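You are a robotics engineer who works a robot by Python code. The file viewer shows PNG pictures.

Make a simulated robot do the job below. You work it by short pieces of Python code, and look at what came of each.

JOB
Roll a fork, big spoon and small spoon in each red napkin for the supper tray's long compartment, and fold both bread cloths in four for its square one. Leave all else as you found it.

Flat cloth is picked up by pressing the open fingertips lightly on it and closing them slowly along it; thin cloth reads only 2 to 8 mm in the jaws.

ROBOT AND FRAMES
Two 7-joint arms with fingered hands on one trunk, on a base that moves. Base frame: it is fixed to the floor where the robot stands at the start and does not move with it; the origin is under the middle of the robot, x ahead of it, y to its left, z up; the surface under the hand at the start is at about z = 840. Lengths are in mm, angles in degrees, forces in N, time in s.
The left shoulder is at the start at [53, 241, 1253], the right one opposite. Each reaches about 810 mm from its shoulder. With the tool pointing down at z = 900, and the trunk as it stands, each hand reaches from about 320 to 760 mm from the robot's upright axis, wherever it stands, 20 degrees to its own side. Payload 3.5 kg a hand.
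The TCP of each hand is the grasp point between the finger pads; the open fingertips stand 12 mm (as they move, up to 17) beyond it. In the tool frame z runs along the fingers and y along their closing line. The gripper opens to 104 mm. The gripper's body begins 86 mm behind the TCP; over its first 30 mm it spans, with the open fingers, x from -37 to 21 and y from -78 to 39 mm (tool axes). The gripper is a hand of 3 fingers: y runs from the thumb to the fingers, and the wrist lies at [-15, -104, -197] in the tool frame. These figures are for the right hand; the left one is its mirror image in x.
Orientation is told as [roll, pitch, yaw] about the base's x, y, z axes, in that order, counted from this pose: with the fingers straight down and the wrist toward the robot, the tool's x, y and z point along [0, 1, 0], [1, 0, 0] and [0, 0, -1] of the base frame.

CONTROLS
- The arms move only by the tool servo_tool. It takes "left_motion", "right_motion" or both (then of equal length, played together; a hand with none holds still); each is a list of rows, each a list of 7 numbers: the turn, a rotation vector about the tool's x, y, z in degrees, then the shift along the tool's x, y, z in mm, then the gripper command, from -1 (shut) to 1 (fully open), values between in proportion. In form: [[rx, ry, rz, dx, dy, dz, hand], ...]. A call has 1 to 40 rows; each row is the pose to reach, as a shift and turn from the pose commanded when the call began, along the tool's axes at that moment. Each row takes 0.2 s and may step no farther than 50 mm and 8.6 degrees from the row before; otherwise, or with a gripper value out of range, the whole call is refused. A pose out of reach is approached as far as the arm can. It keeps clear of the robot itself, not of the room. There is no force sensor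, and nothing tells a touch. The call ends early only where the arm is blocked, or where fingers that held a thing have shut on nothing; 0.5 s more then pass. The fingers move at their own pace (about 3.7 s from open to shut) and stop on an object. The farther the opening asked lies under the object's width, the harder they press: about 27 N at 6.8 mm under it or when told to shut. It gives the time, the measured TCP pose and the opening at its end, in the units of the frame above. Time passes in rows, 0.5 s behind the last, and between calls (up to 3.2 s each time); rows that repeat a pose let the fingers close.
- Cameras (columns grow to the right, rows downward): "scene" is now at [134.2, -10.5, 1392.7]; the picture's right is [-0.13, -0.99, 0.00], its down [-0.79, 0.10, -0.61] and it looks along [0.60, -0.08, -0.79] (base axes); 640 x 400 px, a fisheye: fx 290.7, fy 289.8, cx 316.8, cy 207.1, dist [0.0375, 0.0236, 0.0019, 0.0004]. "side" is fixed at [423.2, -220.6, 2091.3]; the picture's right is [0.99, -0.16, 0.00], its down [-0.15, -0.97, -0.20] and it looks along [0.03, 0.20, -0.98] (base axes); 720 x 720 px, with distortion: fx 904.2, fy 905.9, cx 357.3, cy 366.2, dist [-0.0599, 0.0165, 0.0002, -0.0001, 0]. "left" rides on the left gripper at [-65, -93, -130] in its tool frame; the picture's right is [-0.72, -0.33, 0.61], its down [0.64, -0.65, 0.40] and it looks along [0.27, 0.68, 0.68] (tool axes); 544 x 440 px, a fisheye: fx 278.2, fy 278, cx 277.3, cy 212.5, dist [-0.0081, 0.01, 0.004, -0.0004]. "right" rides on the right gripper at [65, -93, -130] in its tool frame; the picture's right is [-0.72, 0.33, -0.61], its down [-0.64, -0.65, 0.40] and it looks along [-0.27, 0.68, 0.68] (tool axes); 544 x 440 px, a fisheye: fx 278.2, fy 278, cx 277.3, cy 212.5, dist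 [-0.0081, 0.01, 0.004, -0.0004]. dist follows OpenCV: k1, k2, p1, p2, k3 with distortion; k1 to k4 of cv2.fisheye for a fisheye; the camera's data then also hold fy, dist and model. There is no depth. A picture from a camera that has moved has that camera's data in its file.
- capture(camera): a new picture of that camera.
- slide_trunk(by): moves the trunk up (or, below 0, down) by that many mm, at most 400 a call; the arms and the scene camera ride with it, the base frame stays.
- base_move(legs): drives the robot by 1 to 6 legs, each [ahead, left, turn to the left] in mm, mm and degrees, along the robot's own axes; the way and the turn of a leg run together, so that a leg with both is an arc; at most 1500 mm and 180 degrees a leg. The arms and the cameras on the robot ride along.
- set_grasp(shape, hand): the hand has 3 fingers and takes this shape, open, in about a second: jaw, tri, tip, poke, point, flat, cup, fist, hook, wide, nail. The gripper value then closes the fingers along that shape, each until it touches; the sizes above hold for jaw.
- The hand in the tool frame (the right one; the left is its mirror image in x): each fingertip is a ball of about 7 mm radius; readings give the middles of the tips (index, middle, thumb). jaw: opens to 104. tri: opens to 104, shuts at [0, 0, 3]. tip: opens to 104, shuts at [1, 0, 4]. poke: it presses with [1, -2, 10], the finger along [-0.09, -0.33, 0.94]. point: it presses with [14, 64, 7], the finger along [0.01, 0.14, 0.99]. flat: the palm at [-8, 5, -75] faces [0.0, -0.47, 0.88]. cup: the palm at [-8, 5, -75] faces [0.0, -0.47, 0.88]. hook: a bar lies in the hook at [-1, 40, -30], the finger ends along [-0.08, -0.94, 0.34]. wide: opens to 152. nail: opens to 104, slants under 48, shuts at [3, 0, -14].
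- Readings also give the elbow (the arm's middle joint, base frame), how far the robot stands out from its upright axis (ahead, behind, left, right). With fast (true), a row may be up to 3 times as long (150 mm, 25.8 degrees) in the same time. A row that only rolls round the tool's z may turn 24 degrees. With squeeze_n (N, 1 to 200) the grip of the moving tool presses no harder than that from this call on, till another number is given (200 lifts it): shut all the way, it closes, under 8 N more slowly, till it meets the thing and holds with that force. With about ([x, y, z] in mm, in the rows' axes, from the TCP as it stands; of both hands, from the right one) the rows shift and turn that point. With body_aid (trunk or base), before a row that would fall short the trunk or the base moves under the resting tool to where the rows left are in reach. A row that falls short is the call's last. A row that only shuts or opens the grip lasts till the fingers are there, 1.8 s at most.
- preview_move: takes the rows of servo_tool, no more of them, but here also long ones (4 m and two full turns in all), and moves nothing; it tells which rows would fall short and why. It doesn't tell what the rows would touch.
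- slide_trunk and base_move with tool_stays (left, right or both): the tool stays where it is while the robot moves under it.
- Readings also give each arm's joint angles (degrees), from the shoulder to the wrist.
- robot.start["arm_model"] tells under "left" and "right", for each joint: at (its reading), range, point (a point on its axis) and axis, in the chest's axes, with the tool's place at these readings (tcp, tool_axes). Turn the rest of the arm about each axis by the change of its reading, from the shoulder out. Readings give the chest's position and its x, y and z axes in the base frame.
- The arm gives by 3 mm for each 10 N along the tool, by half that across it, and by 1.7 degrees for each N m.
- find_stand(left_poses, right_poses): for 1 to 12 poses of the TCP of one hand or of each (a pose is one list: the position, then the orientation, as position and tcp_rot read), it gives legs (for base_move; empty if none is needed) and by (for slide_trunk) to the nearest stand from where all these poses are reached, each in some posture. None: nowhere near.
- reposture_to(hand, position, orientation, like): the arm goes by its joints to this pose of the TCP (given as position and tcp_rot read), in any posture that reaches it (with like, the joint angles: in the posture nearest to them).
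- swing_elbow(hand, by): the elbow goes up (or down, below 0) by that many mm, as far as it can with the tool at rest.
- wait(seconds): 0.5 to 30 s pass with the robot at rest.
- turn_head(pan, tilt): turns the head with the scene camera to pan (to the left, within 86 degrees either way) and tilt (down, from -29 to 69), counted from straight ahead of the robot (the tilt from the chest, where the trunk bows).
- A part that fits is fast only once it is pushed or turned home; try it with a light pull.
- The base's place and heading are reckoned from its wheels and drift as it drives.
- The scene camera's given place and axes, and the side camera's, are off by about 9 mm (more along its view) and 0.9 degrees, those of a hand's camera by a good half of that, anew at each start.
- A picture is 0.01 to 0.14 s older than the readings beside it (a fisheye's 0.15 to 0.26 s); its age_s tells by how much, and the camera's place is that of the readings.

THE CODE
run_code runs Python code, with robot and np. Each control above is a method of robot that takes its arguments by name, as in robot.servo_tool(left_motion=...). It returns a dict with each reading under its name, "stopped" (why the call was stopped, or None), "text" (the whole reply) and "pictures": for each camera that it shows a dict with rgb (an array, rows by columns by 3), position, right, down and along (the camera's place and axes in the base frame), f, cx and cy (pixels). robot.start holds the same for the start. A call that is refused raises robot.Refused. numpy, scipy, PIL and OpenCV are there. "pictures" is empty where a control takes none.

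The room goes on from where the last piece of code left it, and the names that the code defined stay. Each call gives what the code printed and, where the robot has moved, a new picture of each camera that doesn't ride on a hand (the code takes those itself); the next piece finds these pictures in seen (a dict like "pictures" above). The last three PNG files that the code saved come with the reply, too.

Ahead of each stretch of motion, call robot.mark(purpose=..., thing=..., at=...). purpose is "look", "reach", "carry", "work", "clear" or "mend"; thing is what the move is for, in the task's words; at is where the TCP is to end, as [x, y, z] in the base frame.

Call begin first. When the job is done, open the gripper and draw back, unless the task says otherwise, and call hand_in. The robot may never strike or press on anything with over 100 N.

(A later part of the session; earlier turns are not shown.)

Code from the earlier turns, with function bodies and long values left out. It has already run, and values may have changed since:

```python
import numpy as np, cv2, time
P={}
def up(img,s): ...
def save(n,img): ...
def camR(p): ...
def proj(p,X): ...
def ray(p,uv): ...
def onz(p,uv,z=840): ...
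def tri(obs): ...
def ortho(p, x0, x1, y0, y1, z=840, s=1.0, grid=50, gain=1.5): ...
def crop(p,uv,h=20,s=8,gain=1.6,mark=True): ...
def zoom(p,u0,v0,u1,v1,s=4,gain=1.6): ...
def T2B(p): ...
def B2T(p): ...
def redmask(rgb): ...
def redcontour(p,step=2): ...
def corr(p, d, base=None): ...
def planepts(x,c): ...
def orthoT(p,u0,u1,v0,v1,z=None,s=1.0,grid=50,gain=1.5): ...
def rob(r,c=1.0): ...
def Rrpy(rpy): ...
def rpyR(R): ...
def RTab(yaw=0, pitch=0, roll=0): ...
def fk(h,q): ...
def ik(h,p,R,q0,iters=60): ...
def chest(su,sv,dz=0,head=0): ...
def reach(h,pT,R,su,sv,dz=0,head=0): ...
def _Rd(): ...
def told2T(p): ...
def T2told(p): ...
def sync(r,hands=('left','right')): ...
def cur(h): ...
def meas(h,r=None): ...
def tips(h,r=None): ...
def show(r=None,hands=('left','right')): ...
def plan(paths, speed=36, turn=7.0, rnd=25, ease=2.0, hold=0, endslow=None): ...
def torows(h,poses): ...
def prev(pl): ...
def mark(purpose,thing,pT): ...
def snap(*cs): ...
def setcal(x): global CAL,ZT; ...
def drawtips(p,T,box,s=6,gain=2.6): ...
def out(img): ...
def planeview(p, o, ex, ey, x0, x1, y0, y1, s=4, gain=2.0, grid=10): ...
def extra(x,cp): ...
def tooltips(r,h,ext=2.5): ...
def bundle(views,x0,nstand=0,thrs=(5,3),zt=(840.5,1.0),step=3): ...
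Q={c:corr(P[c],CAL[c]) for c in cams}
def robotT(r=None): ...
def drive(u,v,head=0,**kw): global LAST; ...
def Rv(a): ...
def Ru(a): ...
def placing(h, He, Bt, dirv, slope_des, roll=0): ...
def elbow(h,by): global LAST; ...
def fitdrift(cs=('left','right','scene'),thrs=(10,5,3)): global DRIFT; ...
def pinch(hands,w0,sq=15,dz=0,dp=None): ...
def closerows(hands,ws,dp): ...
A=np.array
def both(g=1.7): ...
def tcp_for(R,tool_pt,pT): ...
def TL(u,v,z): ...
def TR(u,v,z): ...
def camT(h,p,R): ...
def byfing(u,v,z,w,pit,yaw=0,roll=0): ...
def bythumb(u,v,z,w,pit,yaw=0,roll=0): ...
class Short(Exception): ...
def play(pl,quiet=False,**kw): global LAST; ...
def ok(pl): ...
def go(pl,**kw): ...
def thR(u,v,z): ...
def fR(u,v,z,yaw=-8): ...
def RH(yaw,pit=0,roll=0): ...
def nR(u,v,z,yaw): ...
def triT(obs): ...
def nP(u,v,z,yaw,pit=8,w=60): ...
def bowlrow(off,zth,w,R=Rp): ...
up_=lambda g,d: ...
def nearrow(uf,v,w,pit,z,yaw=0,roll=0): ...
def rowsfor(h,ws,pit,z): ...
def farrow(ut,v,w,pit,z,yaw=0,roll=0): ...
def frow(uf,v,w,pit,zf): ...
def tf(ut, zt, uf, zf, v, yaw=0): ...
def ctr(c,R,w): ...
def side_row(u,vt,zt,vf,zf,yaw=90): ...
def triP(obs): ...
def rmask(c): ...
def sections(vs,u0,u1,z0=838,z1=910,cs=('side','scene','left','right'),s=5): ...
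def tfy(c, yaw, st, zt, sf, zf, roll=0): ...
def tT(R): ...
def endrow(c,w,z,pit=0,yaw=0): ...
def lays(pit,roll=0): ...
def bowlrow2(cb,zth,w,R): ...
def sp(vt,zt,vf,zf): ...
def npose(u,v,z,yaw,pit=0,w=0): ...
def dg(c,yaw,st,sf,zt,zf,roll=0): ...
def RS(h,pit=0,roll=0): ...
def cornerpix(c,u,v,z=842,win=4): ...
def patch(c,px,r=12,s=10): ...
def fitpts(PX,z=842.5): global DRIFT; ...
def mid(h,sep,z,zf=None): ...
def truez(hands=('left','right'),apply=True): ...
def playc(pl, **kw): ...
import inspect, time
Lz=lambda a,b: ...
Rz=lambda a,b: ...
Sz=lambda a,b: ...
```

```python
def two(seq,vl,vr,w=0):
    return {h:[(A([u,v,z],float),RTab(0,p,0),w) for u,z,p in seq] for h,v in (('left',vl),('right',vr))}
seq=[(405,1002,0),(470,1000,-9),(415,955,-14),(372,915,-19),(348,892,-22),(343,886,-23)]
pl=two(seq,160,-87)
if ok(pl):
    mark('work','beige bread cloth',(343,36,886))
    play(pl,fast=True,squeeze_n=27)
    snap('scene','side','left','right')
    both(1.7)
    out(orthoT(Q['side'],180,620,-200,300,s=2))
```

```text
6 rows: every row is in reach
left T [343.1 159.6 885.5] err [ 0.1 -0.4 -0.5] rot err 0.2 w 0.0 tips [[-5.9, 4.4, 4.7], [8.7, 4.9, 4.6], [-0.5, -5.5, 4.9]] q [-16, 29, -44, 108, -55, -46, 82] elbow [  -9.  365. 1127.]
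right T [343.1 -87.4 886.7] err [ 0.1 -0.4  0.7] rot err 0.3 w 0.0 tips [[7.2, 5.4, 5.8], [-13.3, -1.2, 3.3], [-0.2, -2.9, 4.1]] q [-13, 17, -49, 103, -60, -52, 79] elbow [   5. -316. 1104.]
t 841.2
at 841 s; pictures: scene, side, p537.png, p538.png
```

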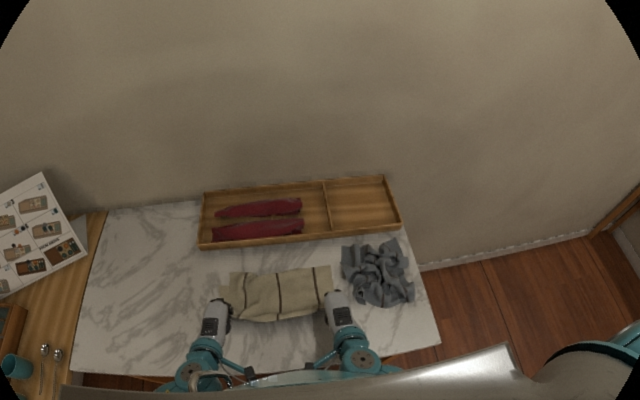

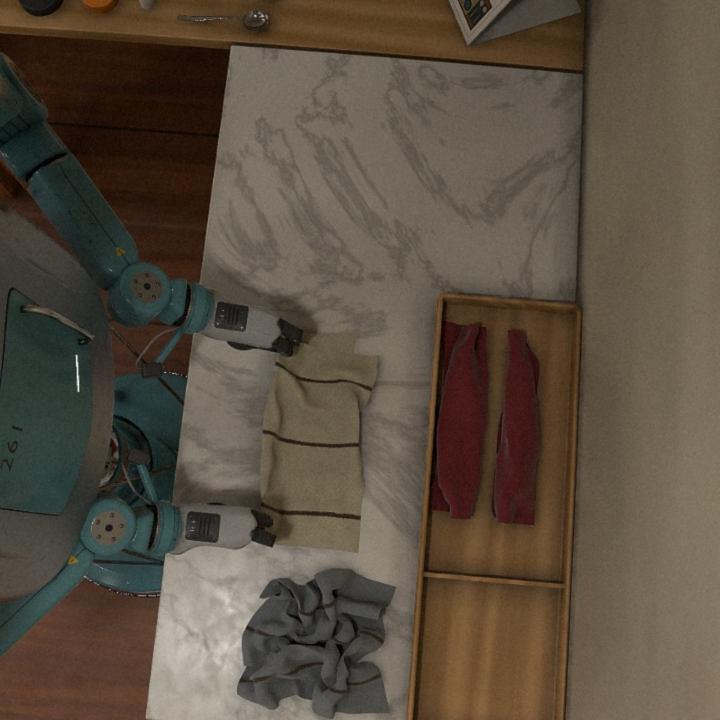

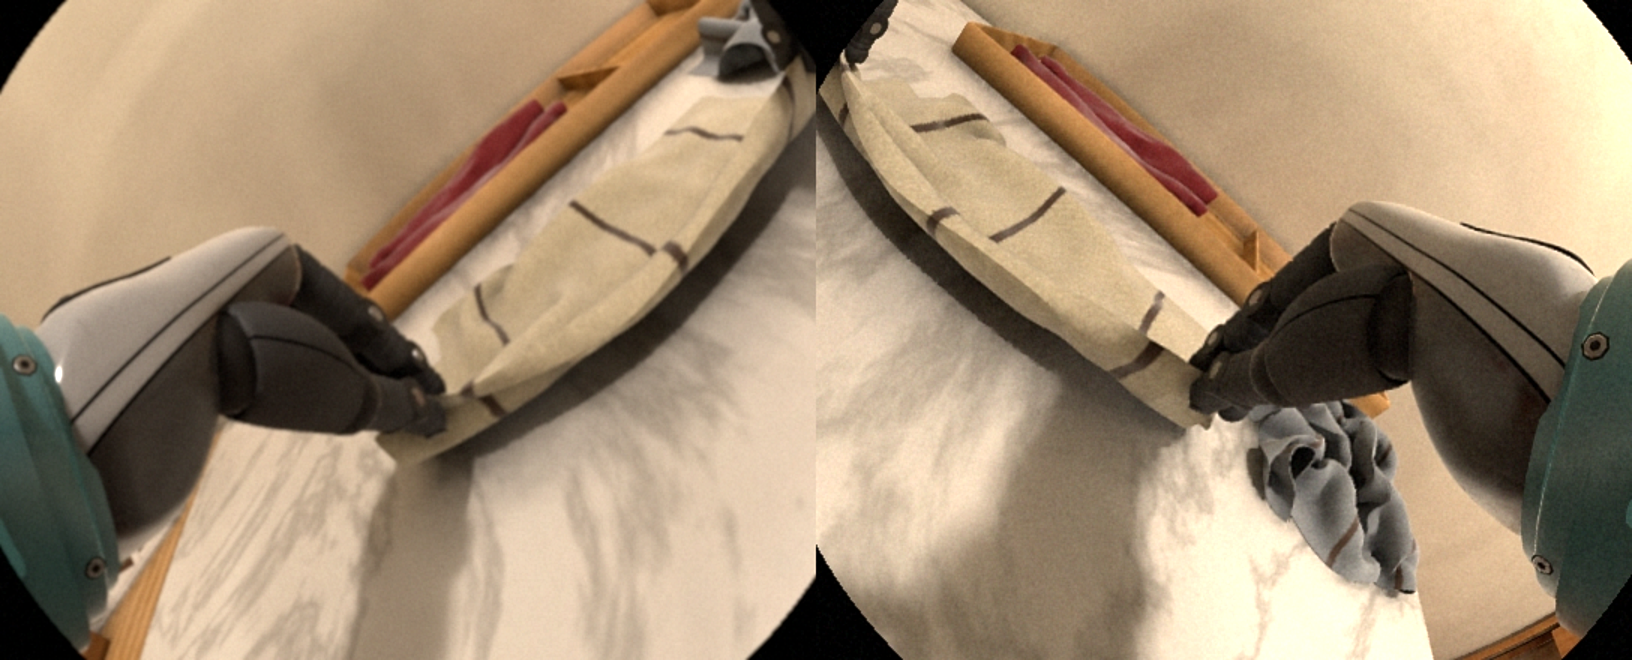

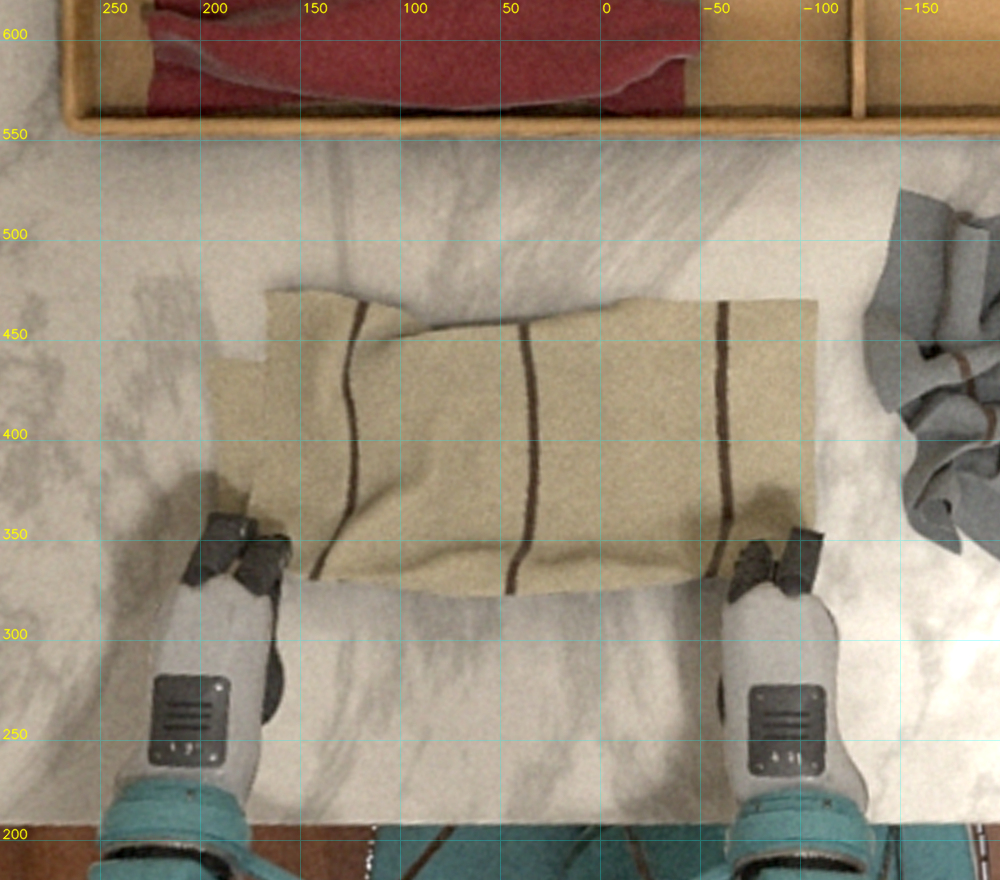

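```python
pl=plan({h:[((330,v,868),RTab(0,-25,0)),((312,v,858),RTab(0,-25,0))] for h,v in (('left',161),('right',-87))},speed=14,ease=1.0)
mark('work','beige bread cloth',(312,36,858))
go(pl,squeeze_n=27)
snap('scene','side','left','right')
both(1.7)
out(orthoT(Q['side'],220,560,-160,260,s=2.5))
```

```text
5 rows: every row is in reach
left T [312.3 161.1 857.9] err [ 0.3  0.1 -0.1] rot err 0.3 w 0.0 tips [[-5.9, 4.4, 4.7], [8.7, 4.9, 4.6], [-0.5, -5.5, 4.9]] q [-20, 28, -44, 101, -70, -43, 96] elbow [ -30.  356. 1129.]
right T [312.3 -87.6 858.9] err [ 0.3 -0.6  0.9] rot err 0.3 w 0.0 tips [[7.2, 5.4, 5.8], [-13.3, -1.2, 3.3], [-0.2, -2.9, 4.1]] q [-16, 17, -51, 96, -72, -51, 92] elbow [ -13. -312. 1107.]
t 842.6
at 843 s; pictures: scene, side, p539.png, p540.png
```

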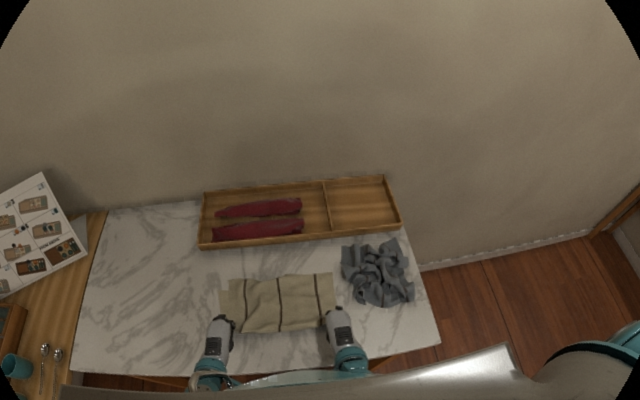

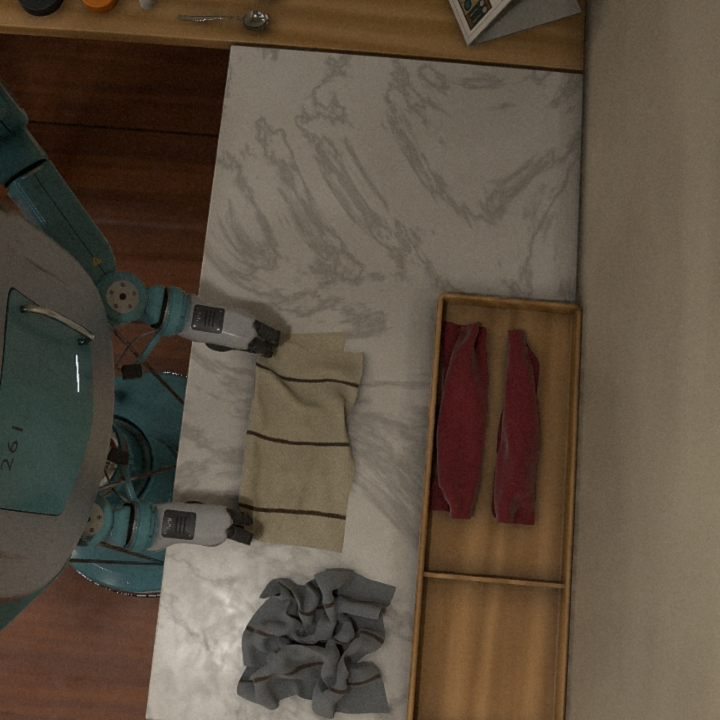

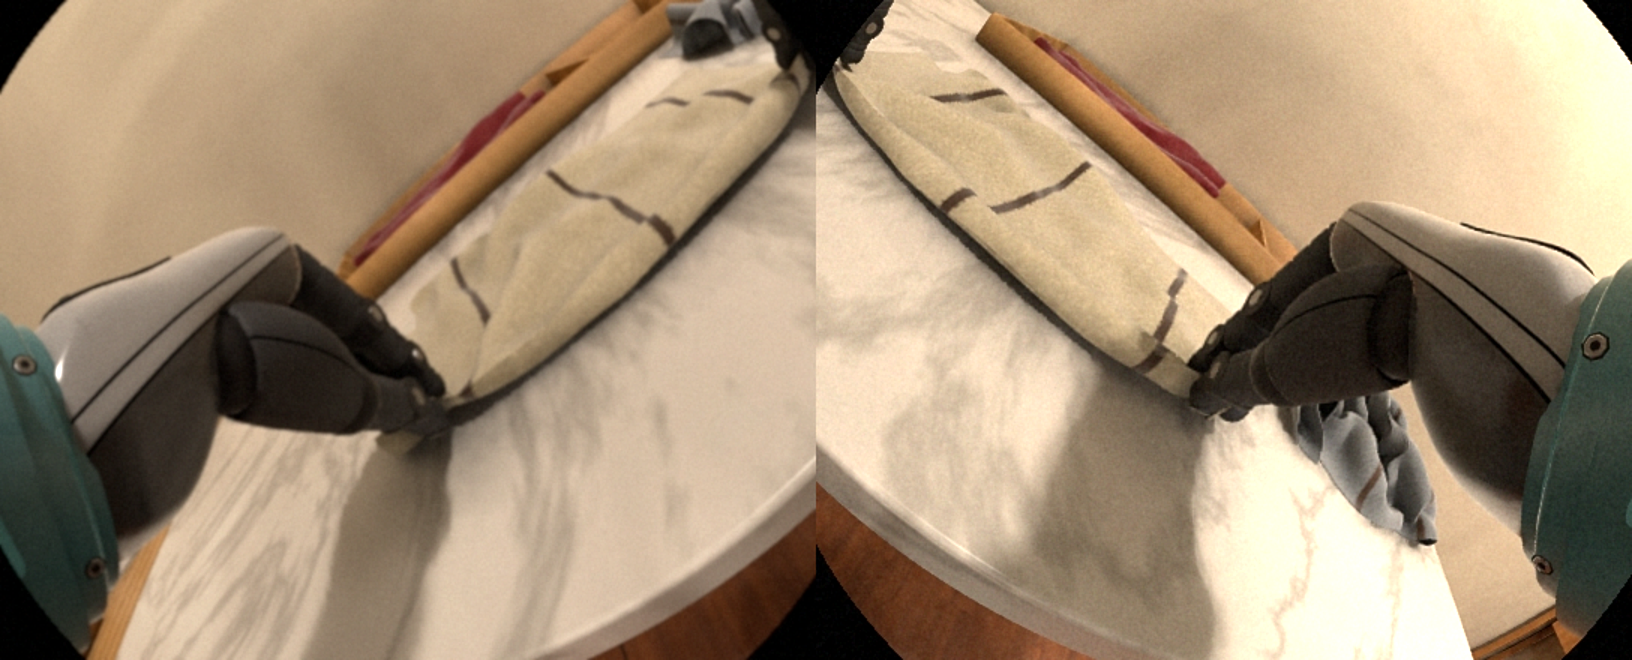

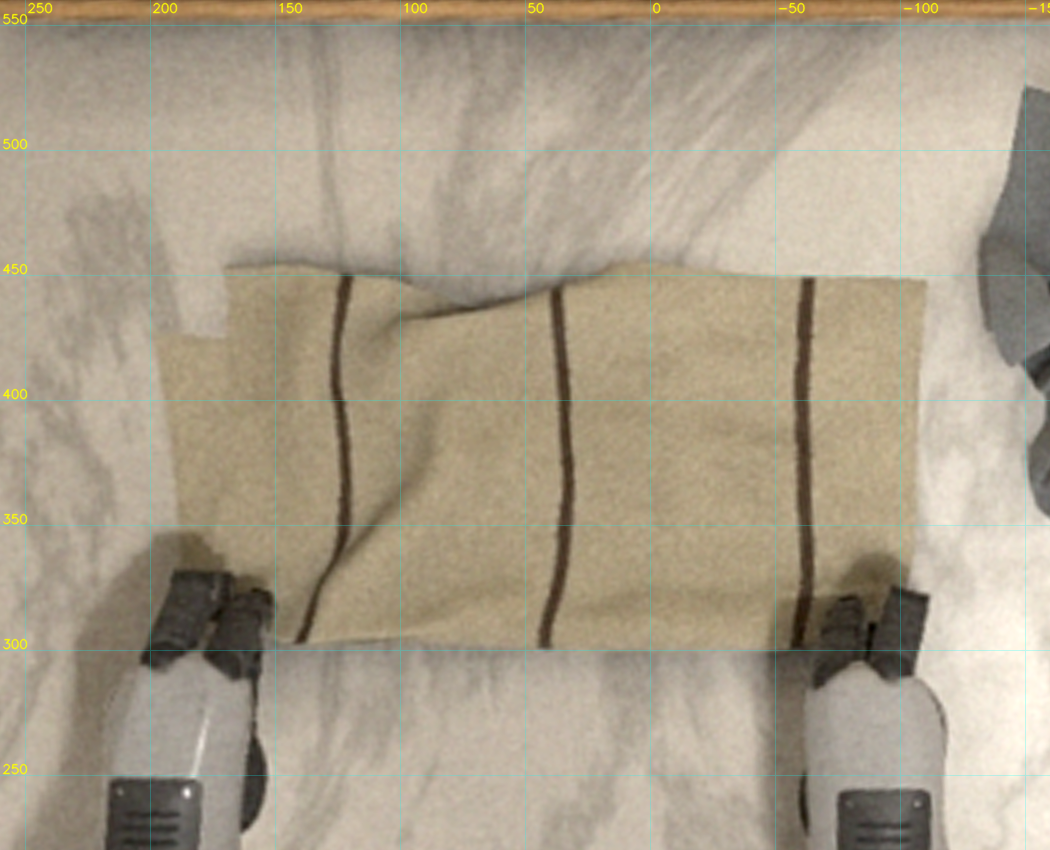

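```python
print(tips('left').round(1)); print(tips('right').round(1))
pth={}
for h,v in (('left',161),('right',-87)):
    a=tf(280,851.5,318,868,v); print(a[0],a[2])
    pth[h]=[a,(a[0]+A([-6,0,30]),a[1],30),(A([300,v,935]),RTab(0,-10,0),36)]
pl=plan(pth,speed=[6,16,24],ease=1.0)
mark('clear','beige bread cloth',(300,36,935))
go(pl)
snap('scene','side','left','right')
both(1.7)
out(orthoT(Q['side'],220,560,-160,260,s=2.5))
```

```text
[[318.2 155.2 855.5]
 [318.6 169.8 855.8]
 [309.4 160.6 851.1]]
[[ 319.6  -80.3  856. ]
 [ 312.6 -100.9  855.3]
 [ 311.4  -87.7  854. ]]
[297.77412811 161.         863.13807529] 26.82764777295472
[297.77412811 -87.         863.13807529] 26.82764777295472
10 rows: every row is in reach
left T [300.2 161.3 935.1] err [0.2 0.3 0.1] rot err 0.2 w 35.6 tips [[-6.1, 23.6, 4.2], [10.9, 25.4, 3.9], [-0.2, -26.0, 3.3]] q [-18, 35, -43, 128, -30, -62, 62] elbow [ -14.  391. 1143.]
right T [300.7 -87.9 935.9] err [ 0.7 -0.9  0.9] rot err 0.3 w 36.0 tips [[6.3, 24.9, 3.9], [-11.2, 25.8, 4.5], [-0.1, -26.1, 3.2]] q [-17, 18, -48, 122, -40, -67, 56] elbow [ -13. -321. 1110.]
t 845.2
at 845 s; pictures: scene, side, p541.png, p542.png
```

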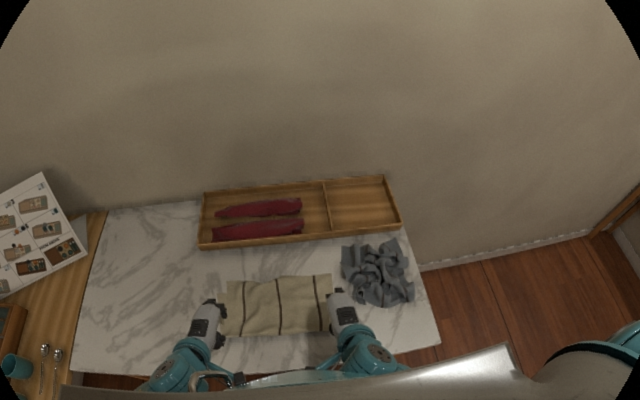

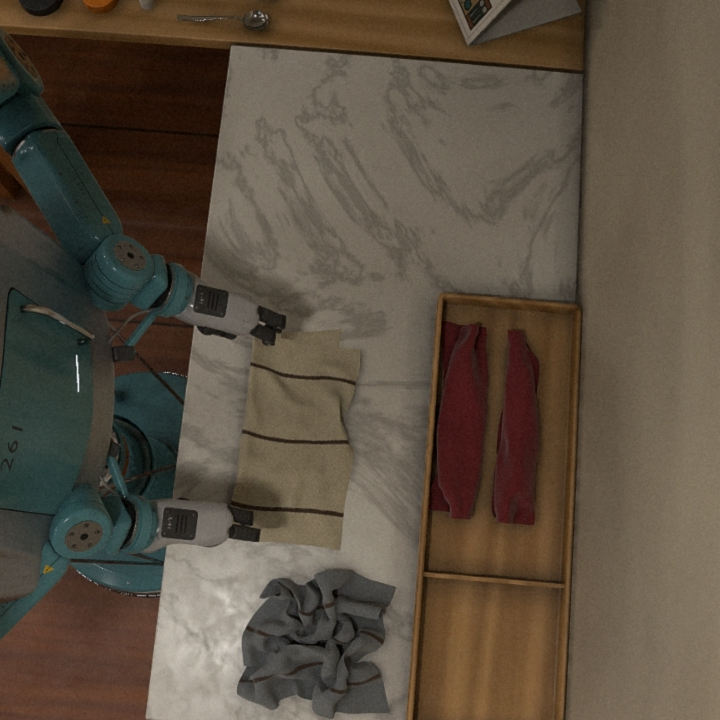

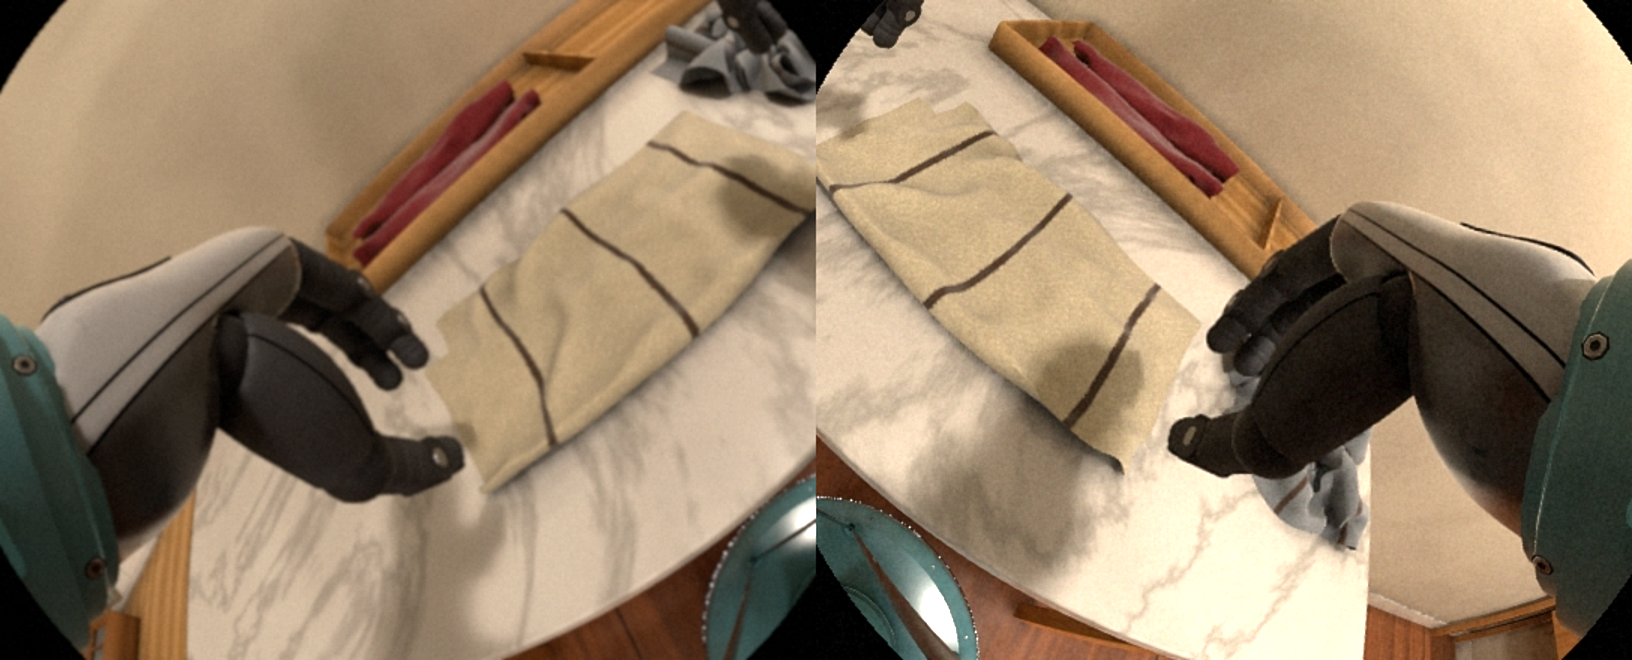

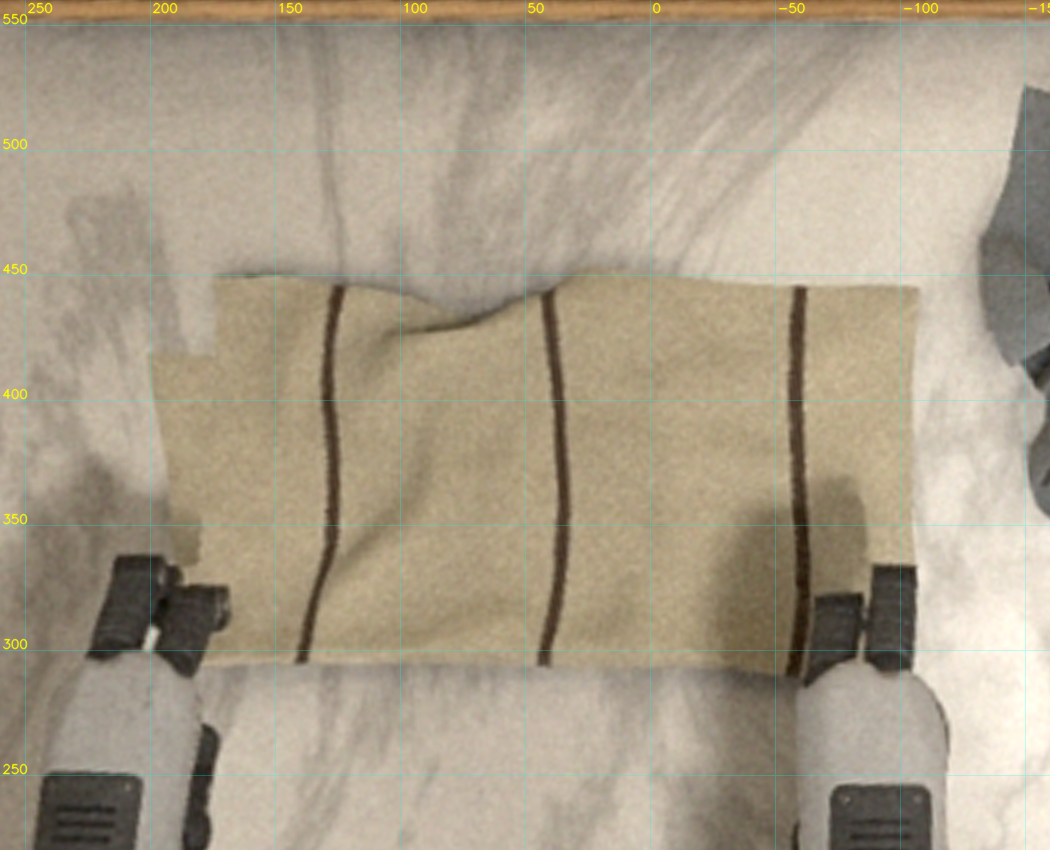

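```python
def stack(c,n=6):
    ims=[]
    for i in range(n):
        snap(c); ims.append(P[c]['rgb'].astype(float))
    m=np.mean(ims,0); P[c]=dict(P[c]); P[c]['rgb']=m.astype(np.uint8); Q[c]=dict(Q[c]); Q[c]['rgb']=P[c]['rgb']
for c in ('side','left','right','scene'): stack(c,5)
def enh(im,lo=1,hi=99.5):
    a,b=np.percentile(im,lo),np.percentile(im,hi); return (np.clip((im.astype(float)-a)/(b-a),0,1)*255).astype(np.uint8)
out(enh(orthoT(Q['side'],280,480,-130,220,s=4,grid=1000)))
out(enh(zoom(P['left'],270,60,500,340,s=5,gain=1.3)))
out(enh(zoom(P['right'],0,50,270,330,s=5,gain=1.3)))
```

```text
at 845 s; pictures: p543.png, p544.png, p545.png
```

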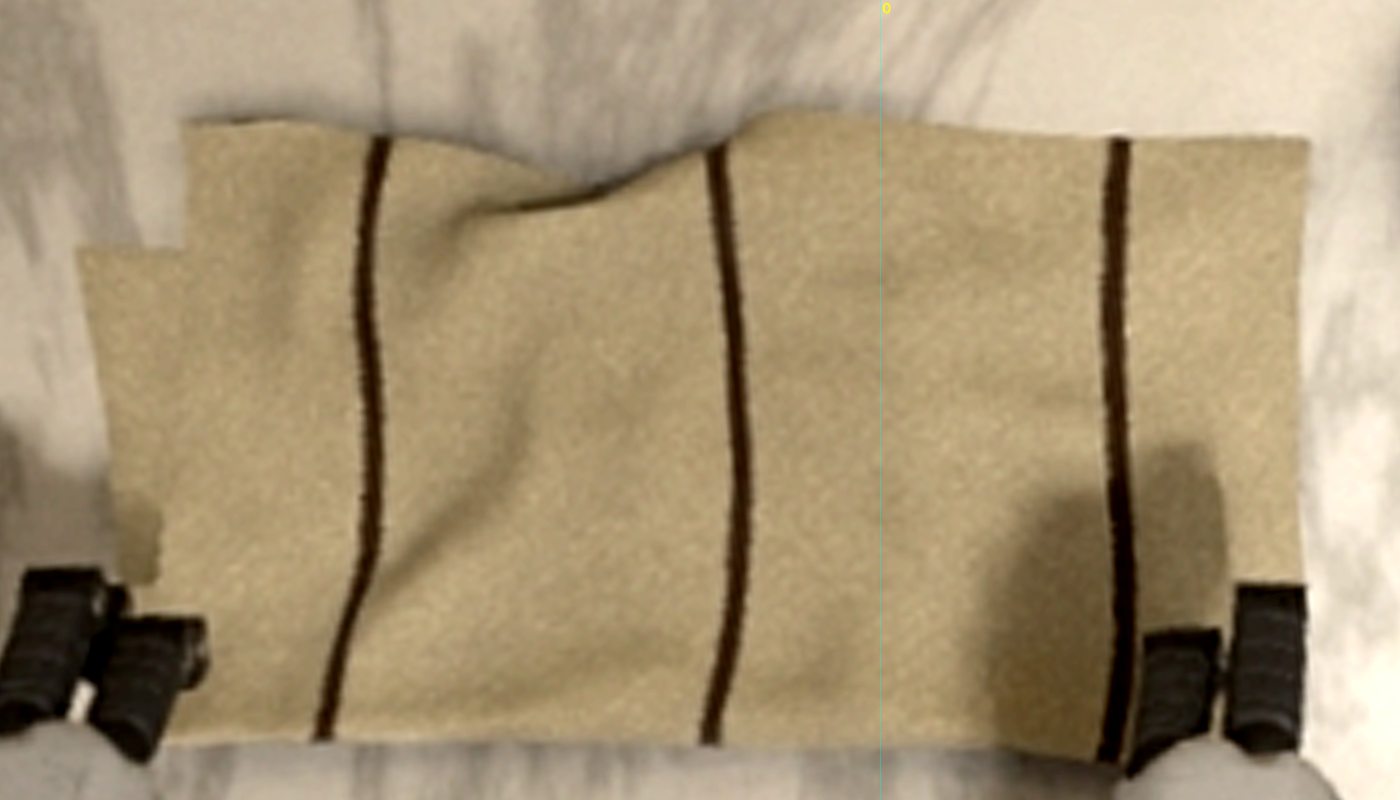

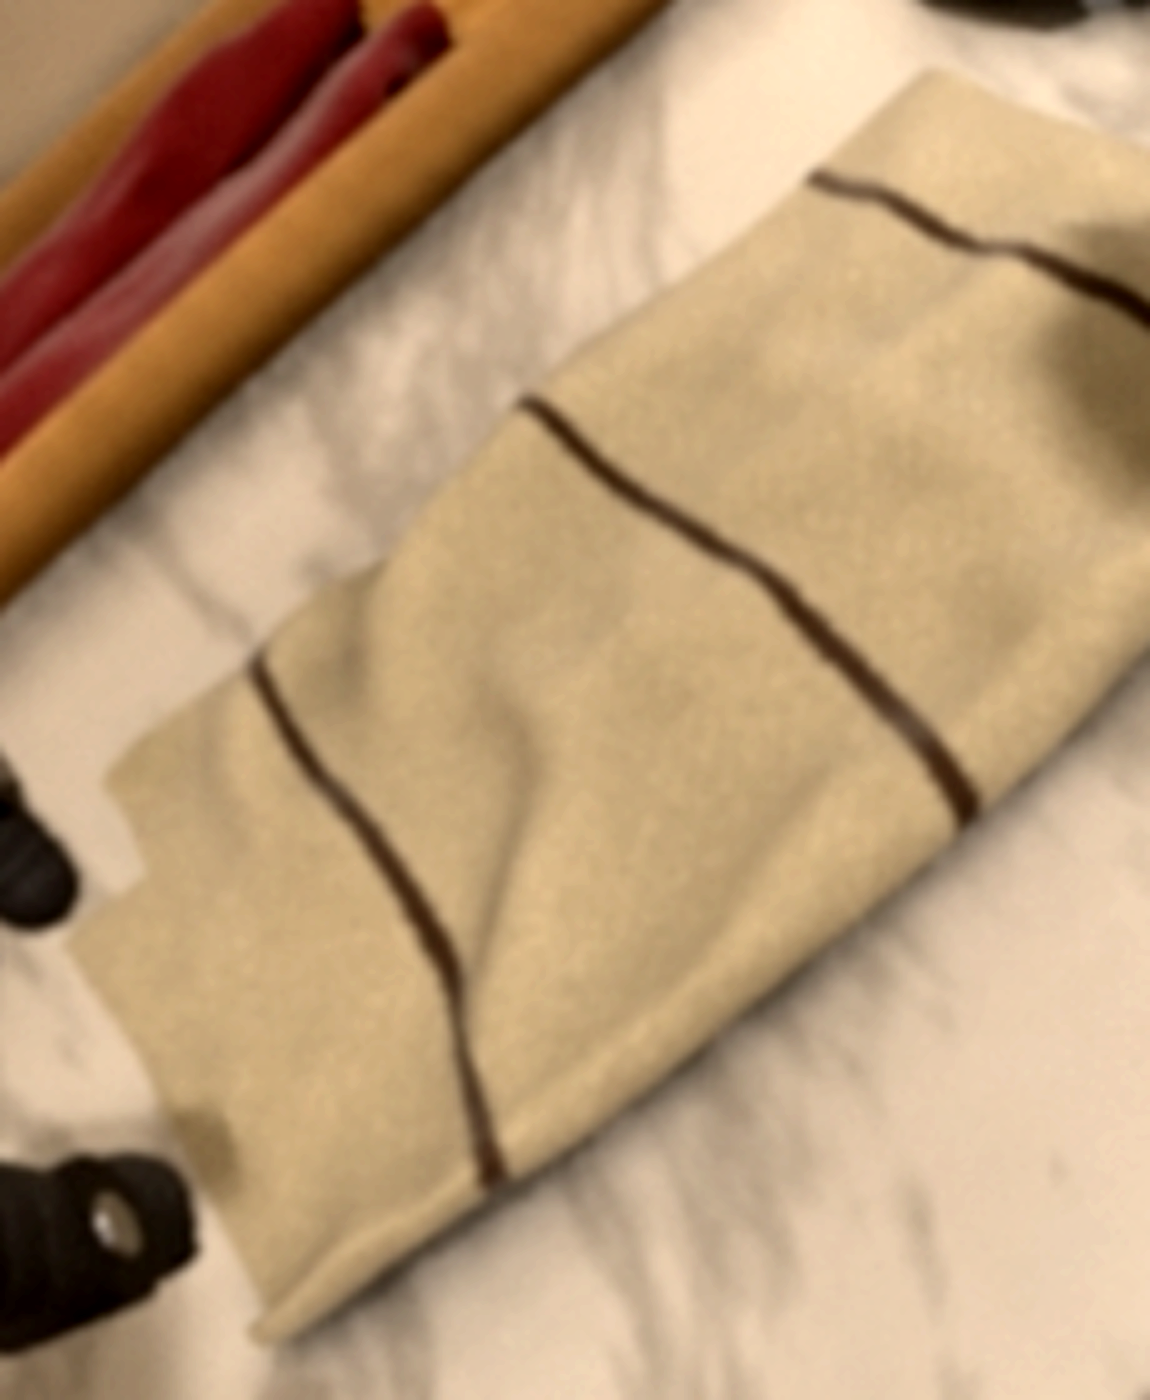

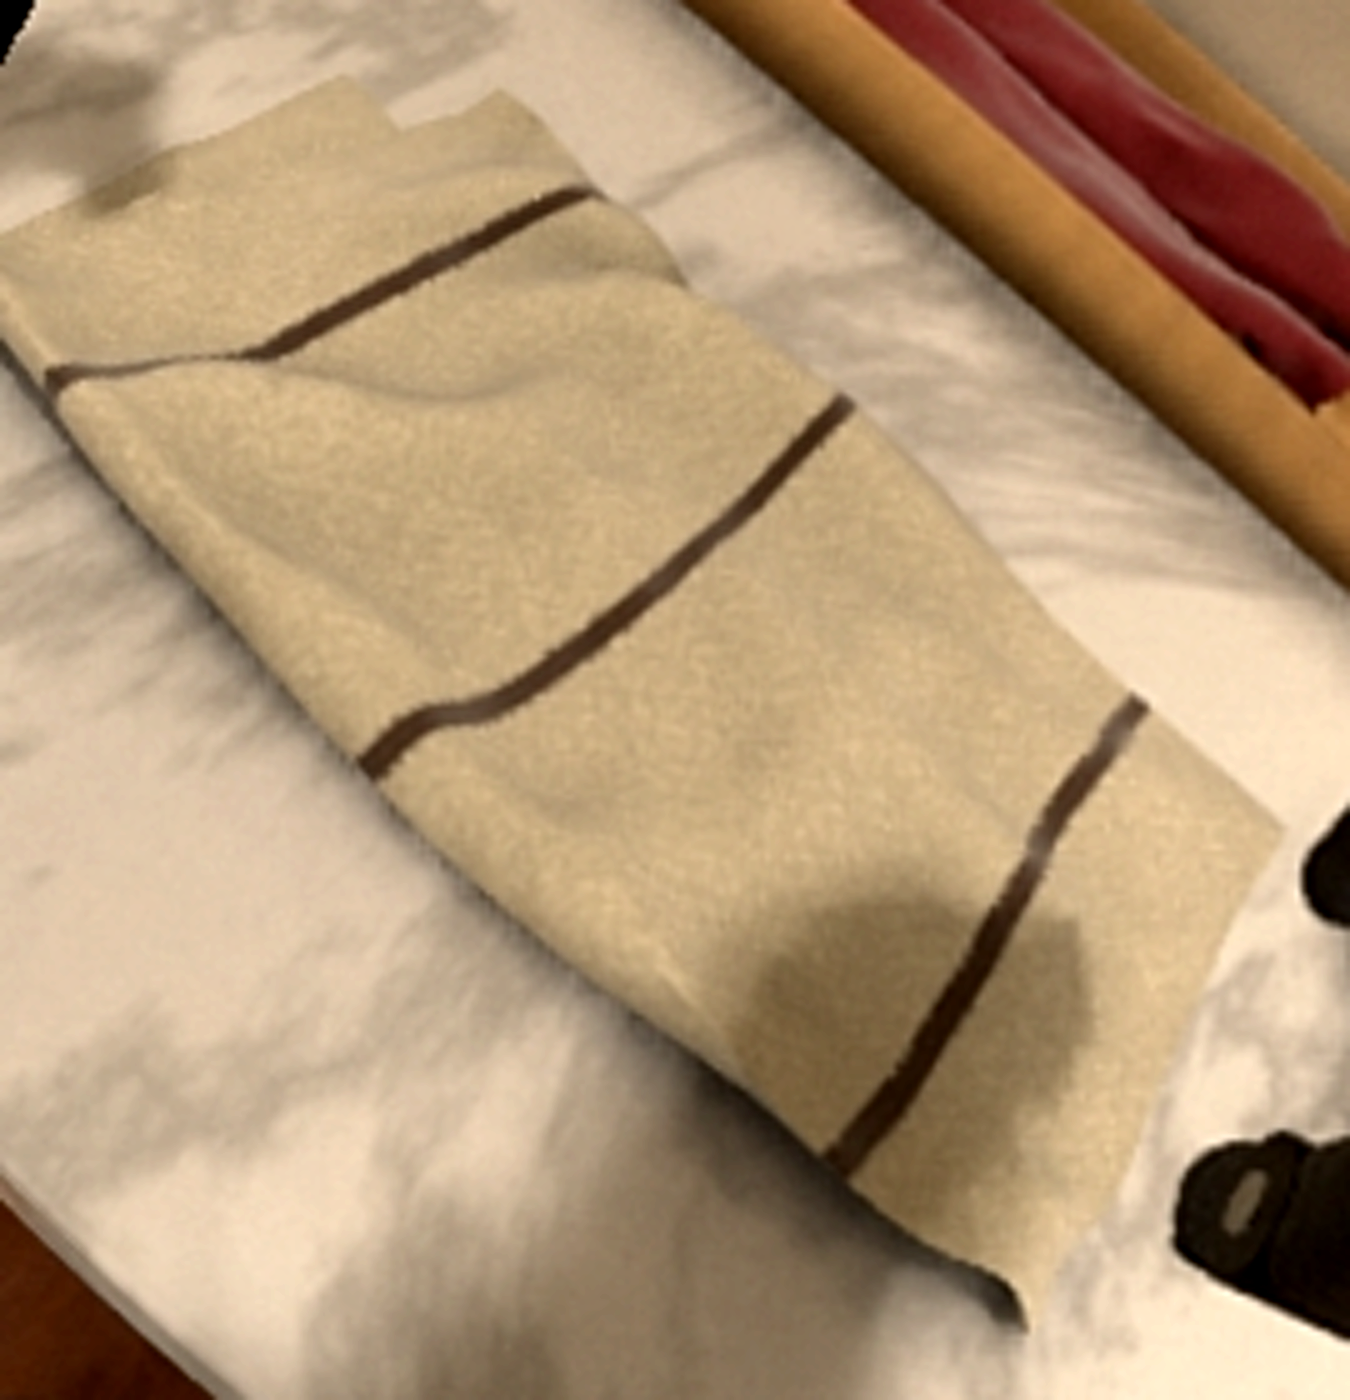

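```python
Lz=lambda a,b:('left',(270+a/5-0.4,60+b/5-0.4)); Rz=lambda a,b:('right',(a/5-0.4,50+b/5-0.4))
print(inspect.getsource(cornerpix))
for n,o in dict(TL=[Lz(102,780),Rz(503,88)],BL=[Lz(68,940),Rz(345,73)],s1=[Lz(256,660),Rz(592,190)],s2=[Lz(521,401),Rz(848,400)],s3=[Lz(812,176),Rz(1141,702)],TR=[Lz(932,67),Rz(1284,828)],
   s1kink=[Lz(450,975),Rz(255,355)],s1fold=[Lz(492,1180),Rz(55,378)],s2fold=[Lz(967,812),Rz(370,765)]).items():
    print(n,triP(o))
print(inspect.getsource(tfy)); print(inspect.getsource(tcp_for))
import linecache
names=sorted([k for k in linecache.cache if k.startswith('code')],key=lambda s:int(s[4:]))
print(names[-22:])
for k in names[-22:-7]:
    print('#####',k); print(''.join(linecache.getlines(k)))
```

```text
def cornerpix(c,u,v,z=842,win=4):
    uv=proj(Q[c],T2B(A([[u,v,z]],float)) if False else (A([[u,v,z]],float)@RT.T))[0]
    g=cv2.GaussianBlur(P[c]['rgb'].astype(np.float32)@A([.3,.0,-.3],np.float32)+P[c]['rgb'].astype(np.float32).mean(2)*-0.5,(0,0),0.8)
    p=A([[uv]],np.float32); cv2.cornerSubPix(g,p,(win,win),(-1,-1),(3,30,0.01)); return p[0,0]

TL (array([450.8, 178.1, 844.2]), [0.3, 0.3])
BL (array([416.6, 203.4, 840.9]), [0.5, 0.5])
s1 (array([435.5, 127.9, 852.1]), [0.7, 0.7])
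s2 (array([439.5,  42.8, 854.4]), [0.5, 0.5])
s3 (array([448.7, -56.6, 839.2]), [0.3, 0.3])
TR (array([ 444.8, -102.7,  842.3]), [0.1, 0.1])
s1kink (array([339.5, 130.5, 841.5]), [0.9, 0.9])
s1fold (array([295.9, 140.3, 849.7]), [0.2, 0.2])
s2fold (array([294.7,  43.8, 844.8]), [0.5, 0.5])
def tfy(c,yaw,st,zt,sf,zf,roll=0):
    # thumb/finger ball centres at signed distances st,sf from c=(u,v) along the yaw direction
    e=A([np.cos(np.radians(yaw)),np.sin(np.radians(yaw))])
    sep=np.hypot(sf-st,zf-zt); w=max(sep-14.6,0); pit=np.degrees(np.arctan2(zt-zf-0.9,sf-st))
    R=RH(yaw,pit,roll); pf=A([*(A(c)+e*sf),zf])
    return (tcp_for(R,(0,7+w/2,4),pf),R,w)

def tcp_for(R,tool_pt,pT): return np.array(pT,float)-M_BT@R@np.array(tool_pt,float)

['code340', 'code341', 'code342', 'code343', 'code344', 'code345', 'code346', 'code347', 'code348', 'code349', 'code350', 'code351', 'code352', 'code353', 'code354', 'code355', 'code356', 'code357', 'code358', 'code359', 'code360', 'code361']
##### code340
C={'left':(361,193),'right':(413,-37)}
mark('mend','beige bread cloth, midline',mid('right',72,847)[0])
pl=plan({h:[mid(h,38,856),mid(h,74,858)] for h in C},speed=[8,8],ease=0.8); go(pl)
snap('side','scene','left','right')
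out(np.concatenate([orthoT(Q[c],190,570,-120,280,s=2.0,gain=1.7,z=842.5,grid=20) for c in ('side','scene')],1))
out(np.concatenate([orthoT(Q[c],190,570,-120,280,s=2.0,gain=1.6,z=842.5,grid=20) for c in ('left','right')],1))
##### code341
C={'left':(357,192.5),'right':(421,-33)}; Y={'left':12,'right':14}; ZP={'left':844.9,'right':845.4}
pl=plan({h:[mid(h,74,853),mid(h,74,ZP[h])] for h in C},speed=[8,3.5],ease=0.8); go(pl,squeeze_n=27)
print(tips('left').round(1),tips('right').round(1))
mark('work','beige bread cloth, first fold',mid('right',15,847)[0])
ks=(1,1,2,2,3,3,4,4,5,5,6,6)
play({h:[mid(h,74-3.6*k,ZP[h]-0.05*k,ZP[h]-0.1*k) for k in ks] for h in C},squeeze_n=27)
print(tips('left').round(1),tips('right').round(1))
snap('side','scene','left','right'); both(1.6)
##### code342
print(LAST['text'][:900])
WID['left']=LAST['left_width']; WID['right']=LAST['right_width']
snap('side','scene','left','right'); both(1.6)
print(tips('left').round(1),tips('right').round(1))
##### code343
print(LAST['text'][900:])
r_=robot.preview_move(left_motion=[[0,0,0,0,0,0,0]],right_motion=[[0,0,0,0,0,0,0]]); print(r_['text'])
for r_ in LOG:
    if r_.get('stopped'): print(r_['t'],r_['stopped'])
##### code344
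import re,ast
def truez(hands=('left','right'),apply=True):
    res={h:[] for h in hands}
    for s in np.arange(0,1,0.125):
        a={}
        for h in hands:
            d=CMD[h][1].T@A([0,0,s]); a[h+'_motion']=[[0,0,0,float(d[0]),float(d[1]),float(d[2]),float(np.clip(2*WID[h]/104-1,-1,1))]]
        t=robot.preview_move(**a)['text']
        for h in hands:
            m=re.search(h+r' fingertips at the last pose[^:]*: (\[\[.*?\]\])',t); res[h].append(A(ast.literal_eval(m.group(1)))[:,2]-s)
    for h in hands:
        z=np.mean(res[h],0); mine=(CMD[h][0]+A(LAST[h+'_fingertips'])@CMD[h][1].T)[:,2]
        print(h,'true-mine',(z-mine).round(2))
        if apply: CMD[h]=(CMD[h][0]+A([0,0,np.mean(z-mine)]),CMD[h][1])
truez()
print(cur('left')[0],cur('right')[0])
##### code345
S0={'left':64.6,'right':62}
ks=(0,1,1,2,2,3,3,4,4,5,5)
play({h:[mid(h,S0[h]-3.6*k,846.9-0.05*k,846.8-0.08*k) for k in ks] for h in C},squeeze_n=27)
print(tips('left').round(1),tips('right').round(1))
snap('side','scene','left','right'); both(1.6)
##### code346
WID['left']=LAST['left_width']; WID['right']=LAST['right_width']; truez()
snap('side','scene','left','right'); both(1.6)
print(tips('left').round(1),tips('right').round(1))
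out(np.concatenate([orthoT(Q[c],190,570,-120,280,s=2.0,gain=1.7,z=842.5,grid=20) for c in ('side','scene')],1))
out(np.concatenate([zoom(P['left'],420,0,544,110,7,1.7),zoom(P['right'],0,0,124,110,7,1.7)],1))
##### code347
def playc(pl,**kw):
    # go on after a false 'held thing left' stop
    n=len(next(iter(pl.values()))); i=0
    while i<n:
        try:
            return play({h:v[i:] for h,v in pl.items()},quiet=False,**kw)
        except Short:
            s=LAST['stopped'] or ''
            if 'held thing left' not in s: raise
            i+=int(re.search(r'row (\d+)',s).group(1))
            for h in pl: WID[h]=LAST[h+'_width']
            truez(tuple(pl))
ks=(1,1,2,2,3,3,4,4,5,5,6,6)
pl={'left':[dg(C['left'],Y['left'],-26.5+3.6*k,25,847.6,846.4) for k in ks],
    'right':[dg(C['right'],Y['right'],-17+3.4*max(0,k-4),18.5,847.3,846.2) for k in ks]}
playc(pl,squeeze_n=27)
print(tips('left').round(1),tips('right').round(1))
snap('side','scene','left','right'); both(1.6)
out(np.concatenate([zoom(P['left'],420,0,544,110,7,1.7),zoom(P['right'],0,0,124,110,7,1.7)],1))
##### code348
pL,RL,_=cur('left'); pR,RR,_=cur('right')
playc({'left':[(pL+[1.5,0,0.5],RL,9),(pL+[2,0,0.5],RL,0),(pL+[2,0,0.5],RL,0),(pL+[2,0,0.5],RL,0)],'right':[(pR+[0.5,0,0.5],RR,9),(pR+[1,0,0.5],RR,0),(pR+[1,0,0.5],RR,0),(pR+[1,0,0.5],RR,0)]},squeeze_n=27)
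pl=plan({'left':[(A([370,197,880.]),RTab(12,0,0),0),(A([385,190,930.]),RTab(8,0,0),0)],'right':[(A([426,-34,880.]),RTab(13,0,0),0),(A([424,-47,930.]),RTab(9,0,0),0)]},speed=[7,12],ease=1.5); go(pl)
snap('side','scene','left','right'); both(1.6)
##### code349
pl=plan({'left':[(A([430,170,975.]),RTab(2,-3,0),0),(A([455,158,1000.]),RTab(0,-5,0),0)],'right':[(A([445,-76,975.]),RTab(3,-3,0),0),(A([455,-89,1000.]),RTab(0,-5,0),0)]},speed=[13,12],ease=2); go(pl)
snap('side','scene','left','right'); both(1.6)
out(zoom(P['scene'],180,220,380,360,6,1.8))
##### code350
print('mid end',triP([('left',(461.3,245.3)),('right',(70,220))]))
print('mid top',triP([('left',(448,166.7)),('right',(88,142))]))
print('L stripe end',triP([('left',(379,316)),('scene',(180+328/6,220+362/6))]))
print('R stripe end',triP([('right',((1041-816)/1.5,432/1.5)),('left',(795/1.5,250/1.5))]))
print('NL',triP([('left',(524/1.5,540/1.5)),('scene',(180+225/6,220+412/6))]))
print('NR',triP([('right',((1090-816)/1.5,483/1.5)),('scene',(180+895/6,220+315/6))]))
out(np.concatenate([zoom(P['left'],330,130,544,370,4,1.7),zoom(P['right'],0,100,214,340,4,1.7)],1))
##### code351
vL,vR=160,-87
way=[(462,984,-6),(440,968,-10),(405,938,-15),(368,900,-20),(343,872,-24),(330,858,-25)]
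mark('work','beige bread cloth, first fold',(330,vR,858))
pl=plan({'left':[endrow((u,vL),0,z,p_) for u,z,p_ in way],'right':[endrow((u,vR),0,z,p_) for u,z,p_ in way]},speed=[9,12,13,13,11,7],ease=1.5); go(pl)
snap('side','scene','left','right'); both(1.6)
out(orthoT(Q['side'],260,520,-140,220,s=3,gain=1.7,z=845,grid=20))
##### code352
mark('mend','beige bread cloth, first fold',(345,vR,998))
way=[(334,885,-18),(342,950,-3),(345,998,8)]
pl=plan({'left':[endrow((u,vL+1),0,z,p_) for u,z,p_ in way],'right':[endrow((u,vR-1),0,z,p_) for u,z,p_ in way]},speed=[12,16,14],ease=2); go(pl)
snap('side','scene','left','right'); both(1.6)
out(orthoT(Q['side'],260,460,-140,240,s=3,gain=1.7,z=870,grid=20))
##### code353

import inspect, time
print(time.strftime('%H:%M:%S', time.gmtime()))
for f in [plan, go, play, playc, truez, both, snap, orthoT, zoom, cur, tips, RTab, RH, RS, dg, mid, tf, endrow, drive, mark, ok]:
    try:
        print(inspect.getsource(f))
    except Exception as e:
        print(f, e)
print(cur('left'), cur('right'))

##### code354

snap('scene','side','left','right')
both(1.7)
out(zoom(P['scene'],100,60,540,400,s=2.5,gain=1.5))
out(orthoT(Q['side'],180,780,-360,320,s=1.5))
at 845 s; pictures: none, as the robot has not moved
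```

```python
C={'left':(437,131)}; Y={'left':-90}
a=mid('left',56,863)
pl=plan({'left':[(A([380,150,915.]),RTab(-50,-3,0),40),(a[0]+[-4,0,14],a[1],a[2]),a]},speed=[24,18,8],turn=8,ease=1.5)
mark('mend','beige bread cloth, upper layer',a[0])
go(pl)
snap('side','scene','left','right'); both(1.6)
out(enh(orthoT(Q['side'],280,500,-130,260,s=3,grid=20)))
print(tips('left').round(1))
```

```text
15 rows: every row is in reach
left T [438.  131.  866.9] err [1.  0.3 0.3] rot err 0.2 w 40.9 tips [[-6.4, 26.9, 4.3], [11.2, 27.4, 4.1], [0.2, -28.1, 2.9]] q [47, 31, -81, 66, 103, -45, -78] elbow [ 250.  368. 1206.]
t 848.5
[[431.6 104.  863.1]
 [449.2 103.5 863.3]
 [438.2 159.1 863.5]]
at 849 s; pictures: scene, side, p546.png, p547.png
```

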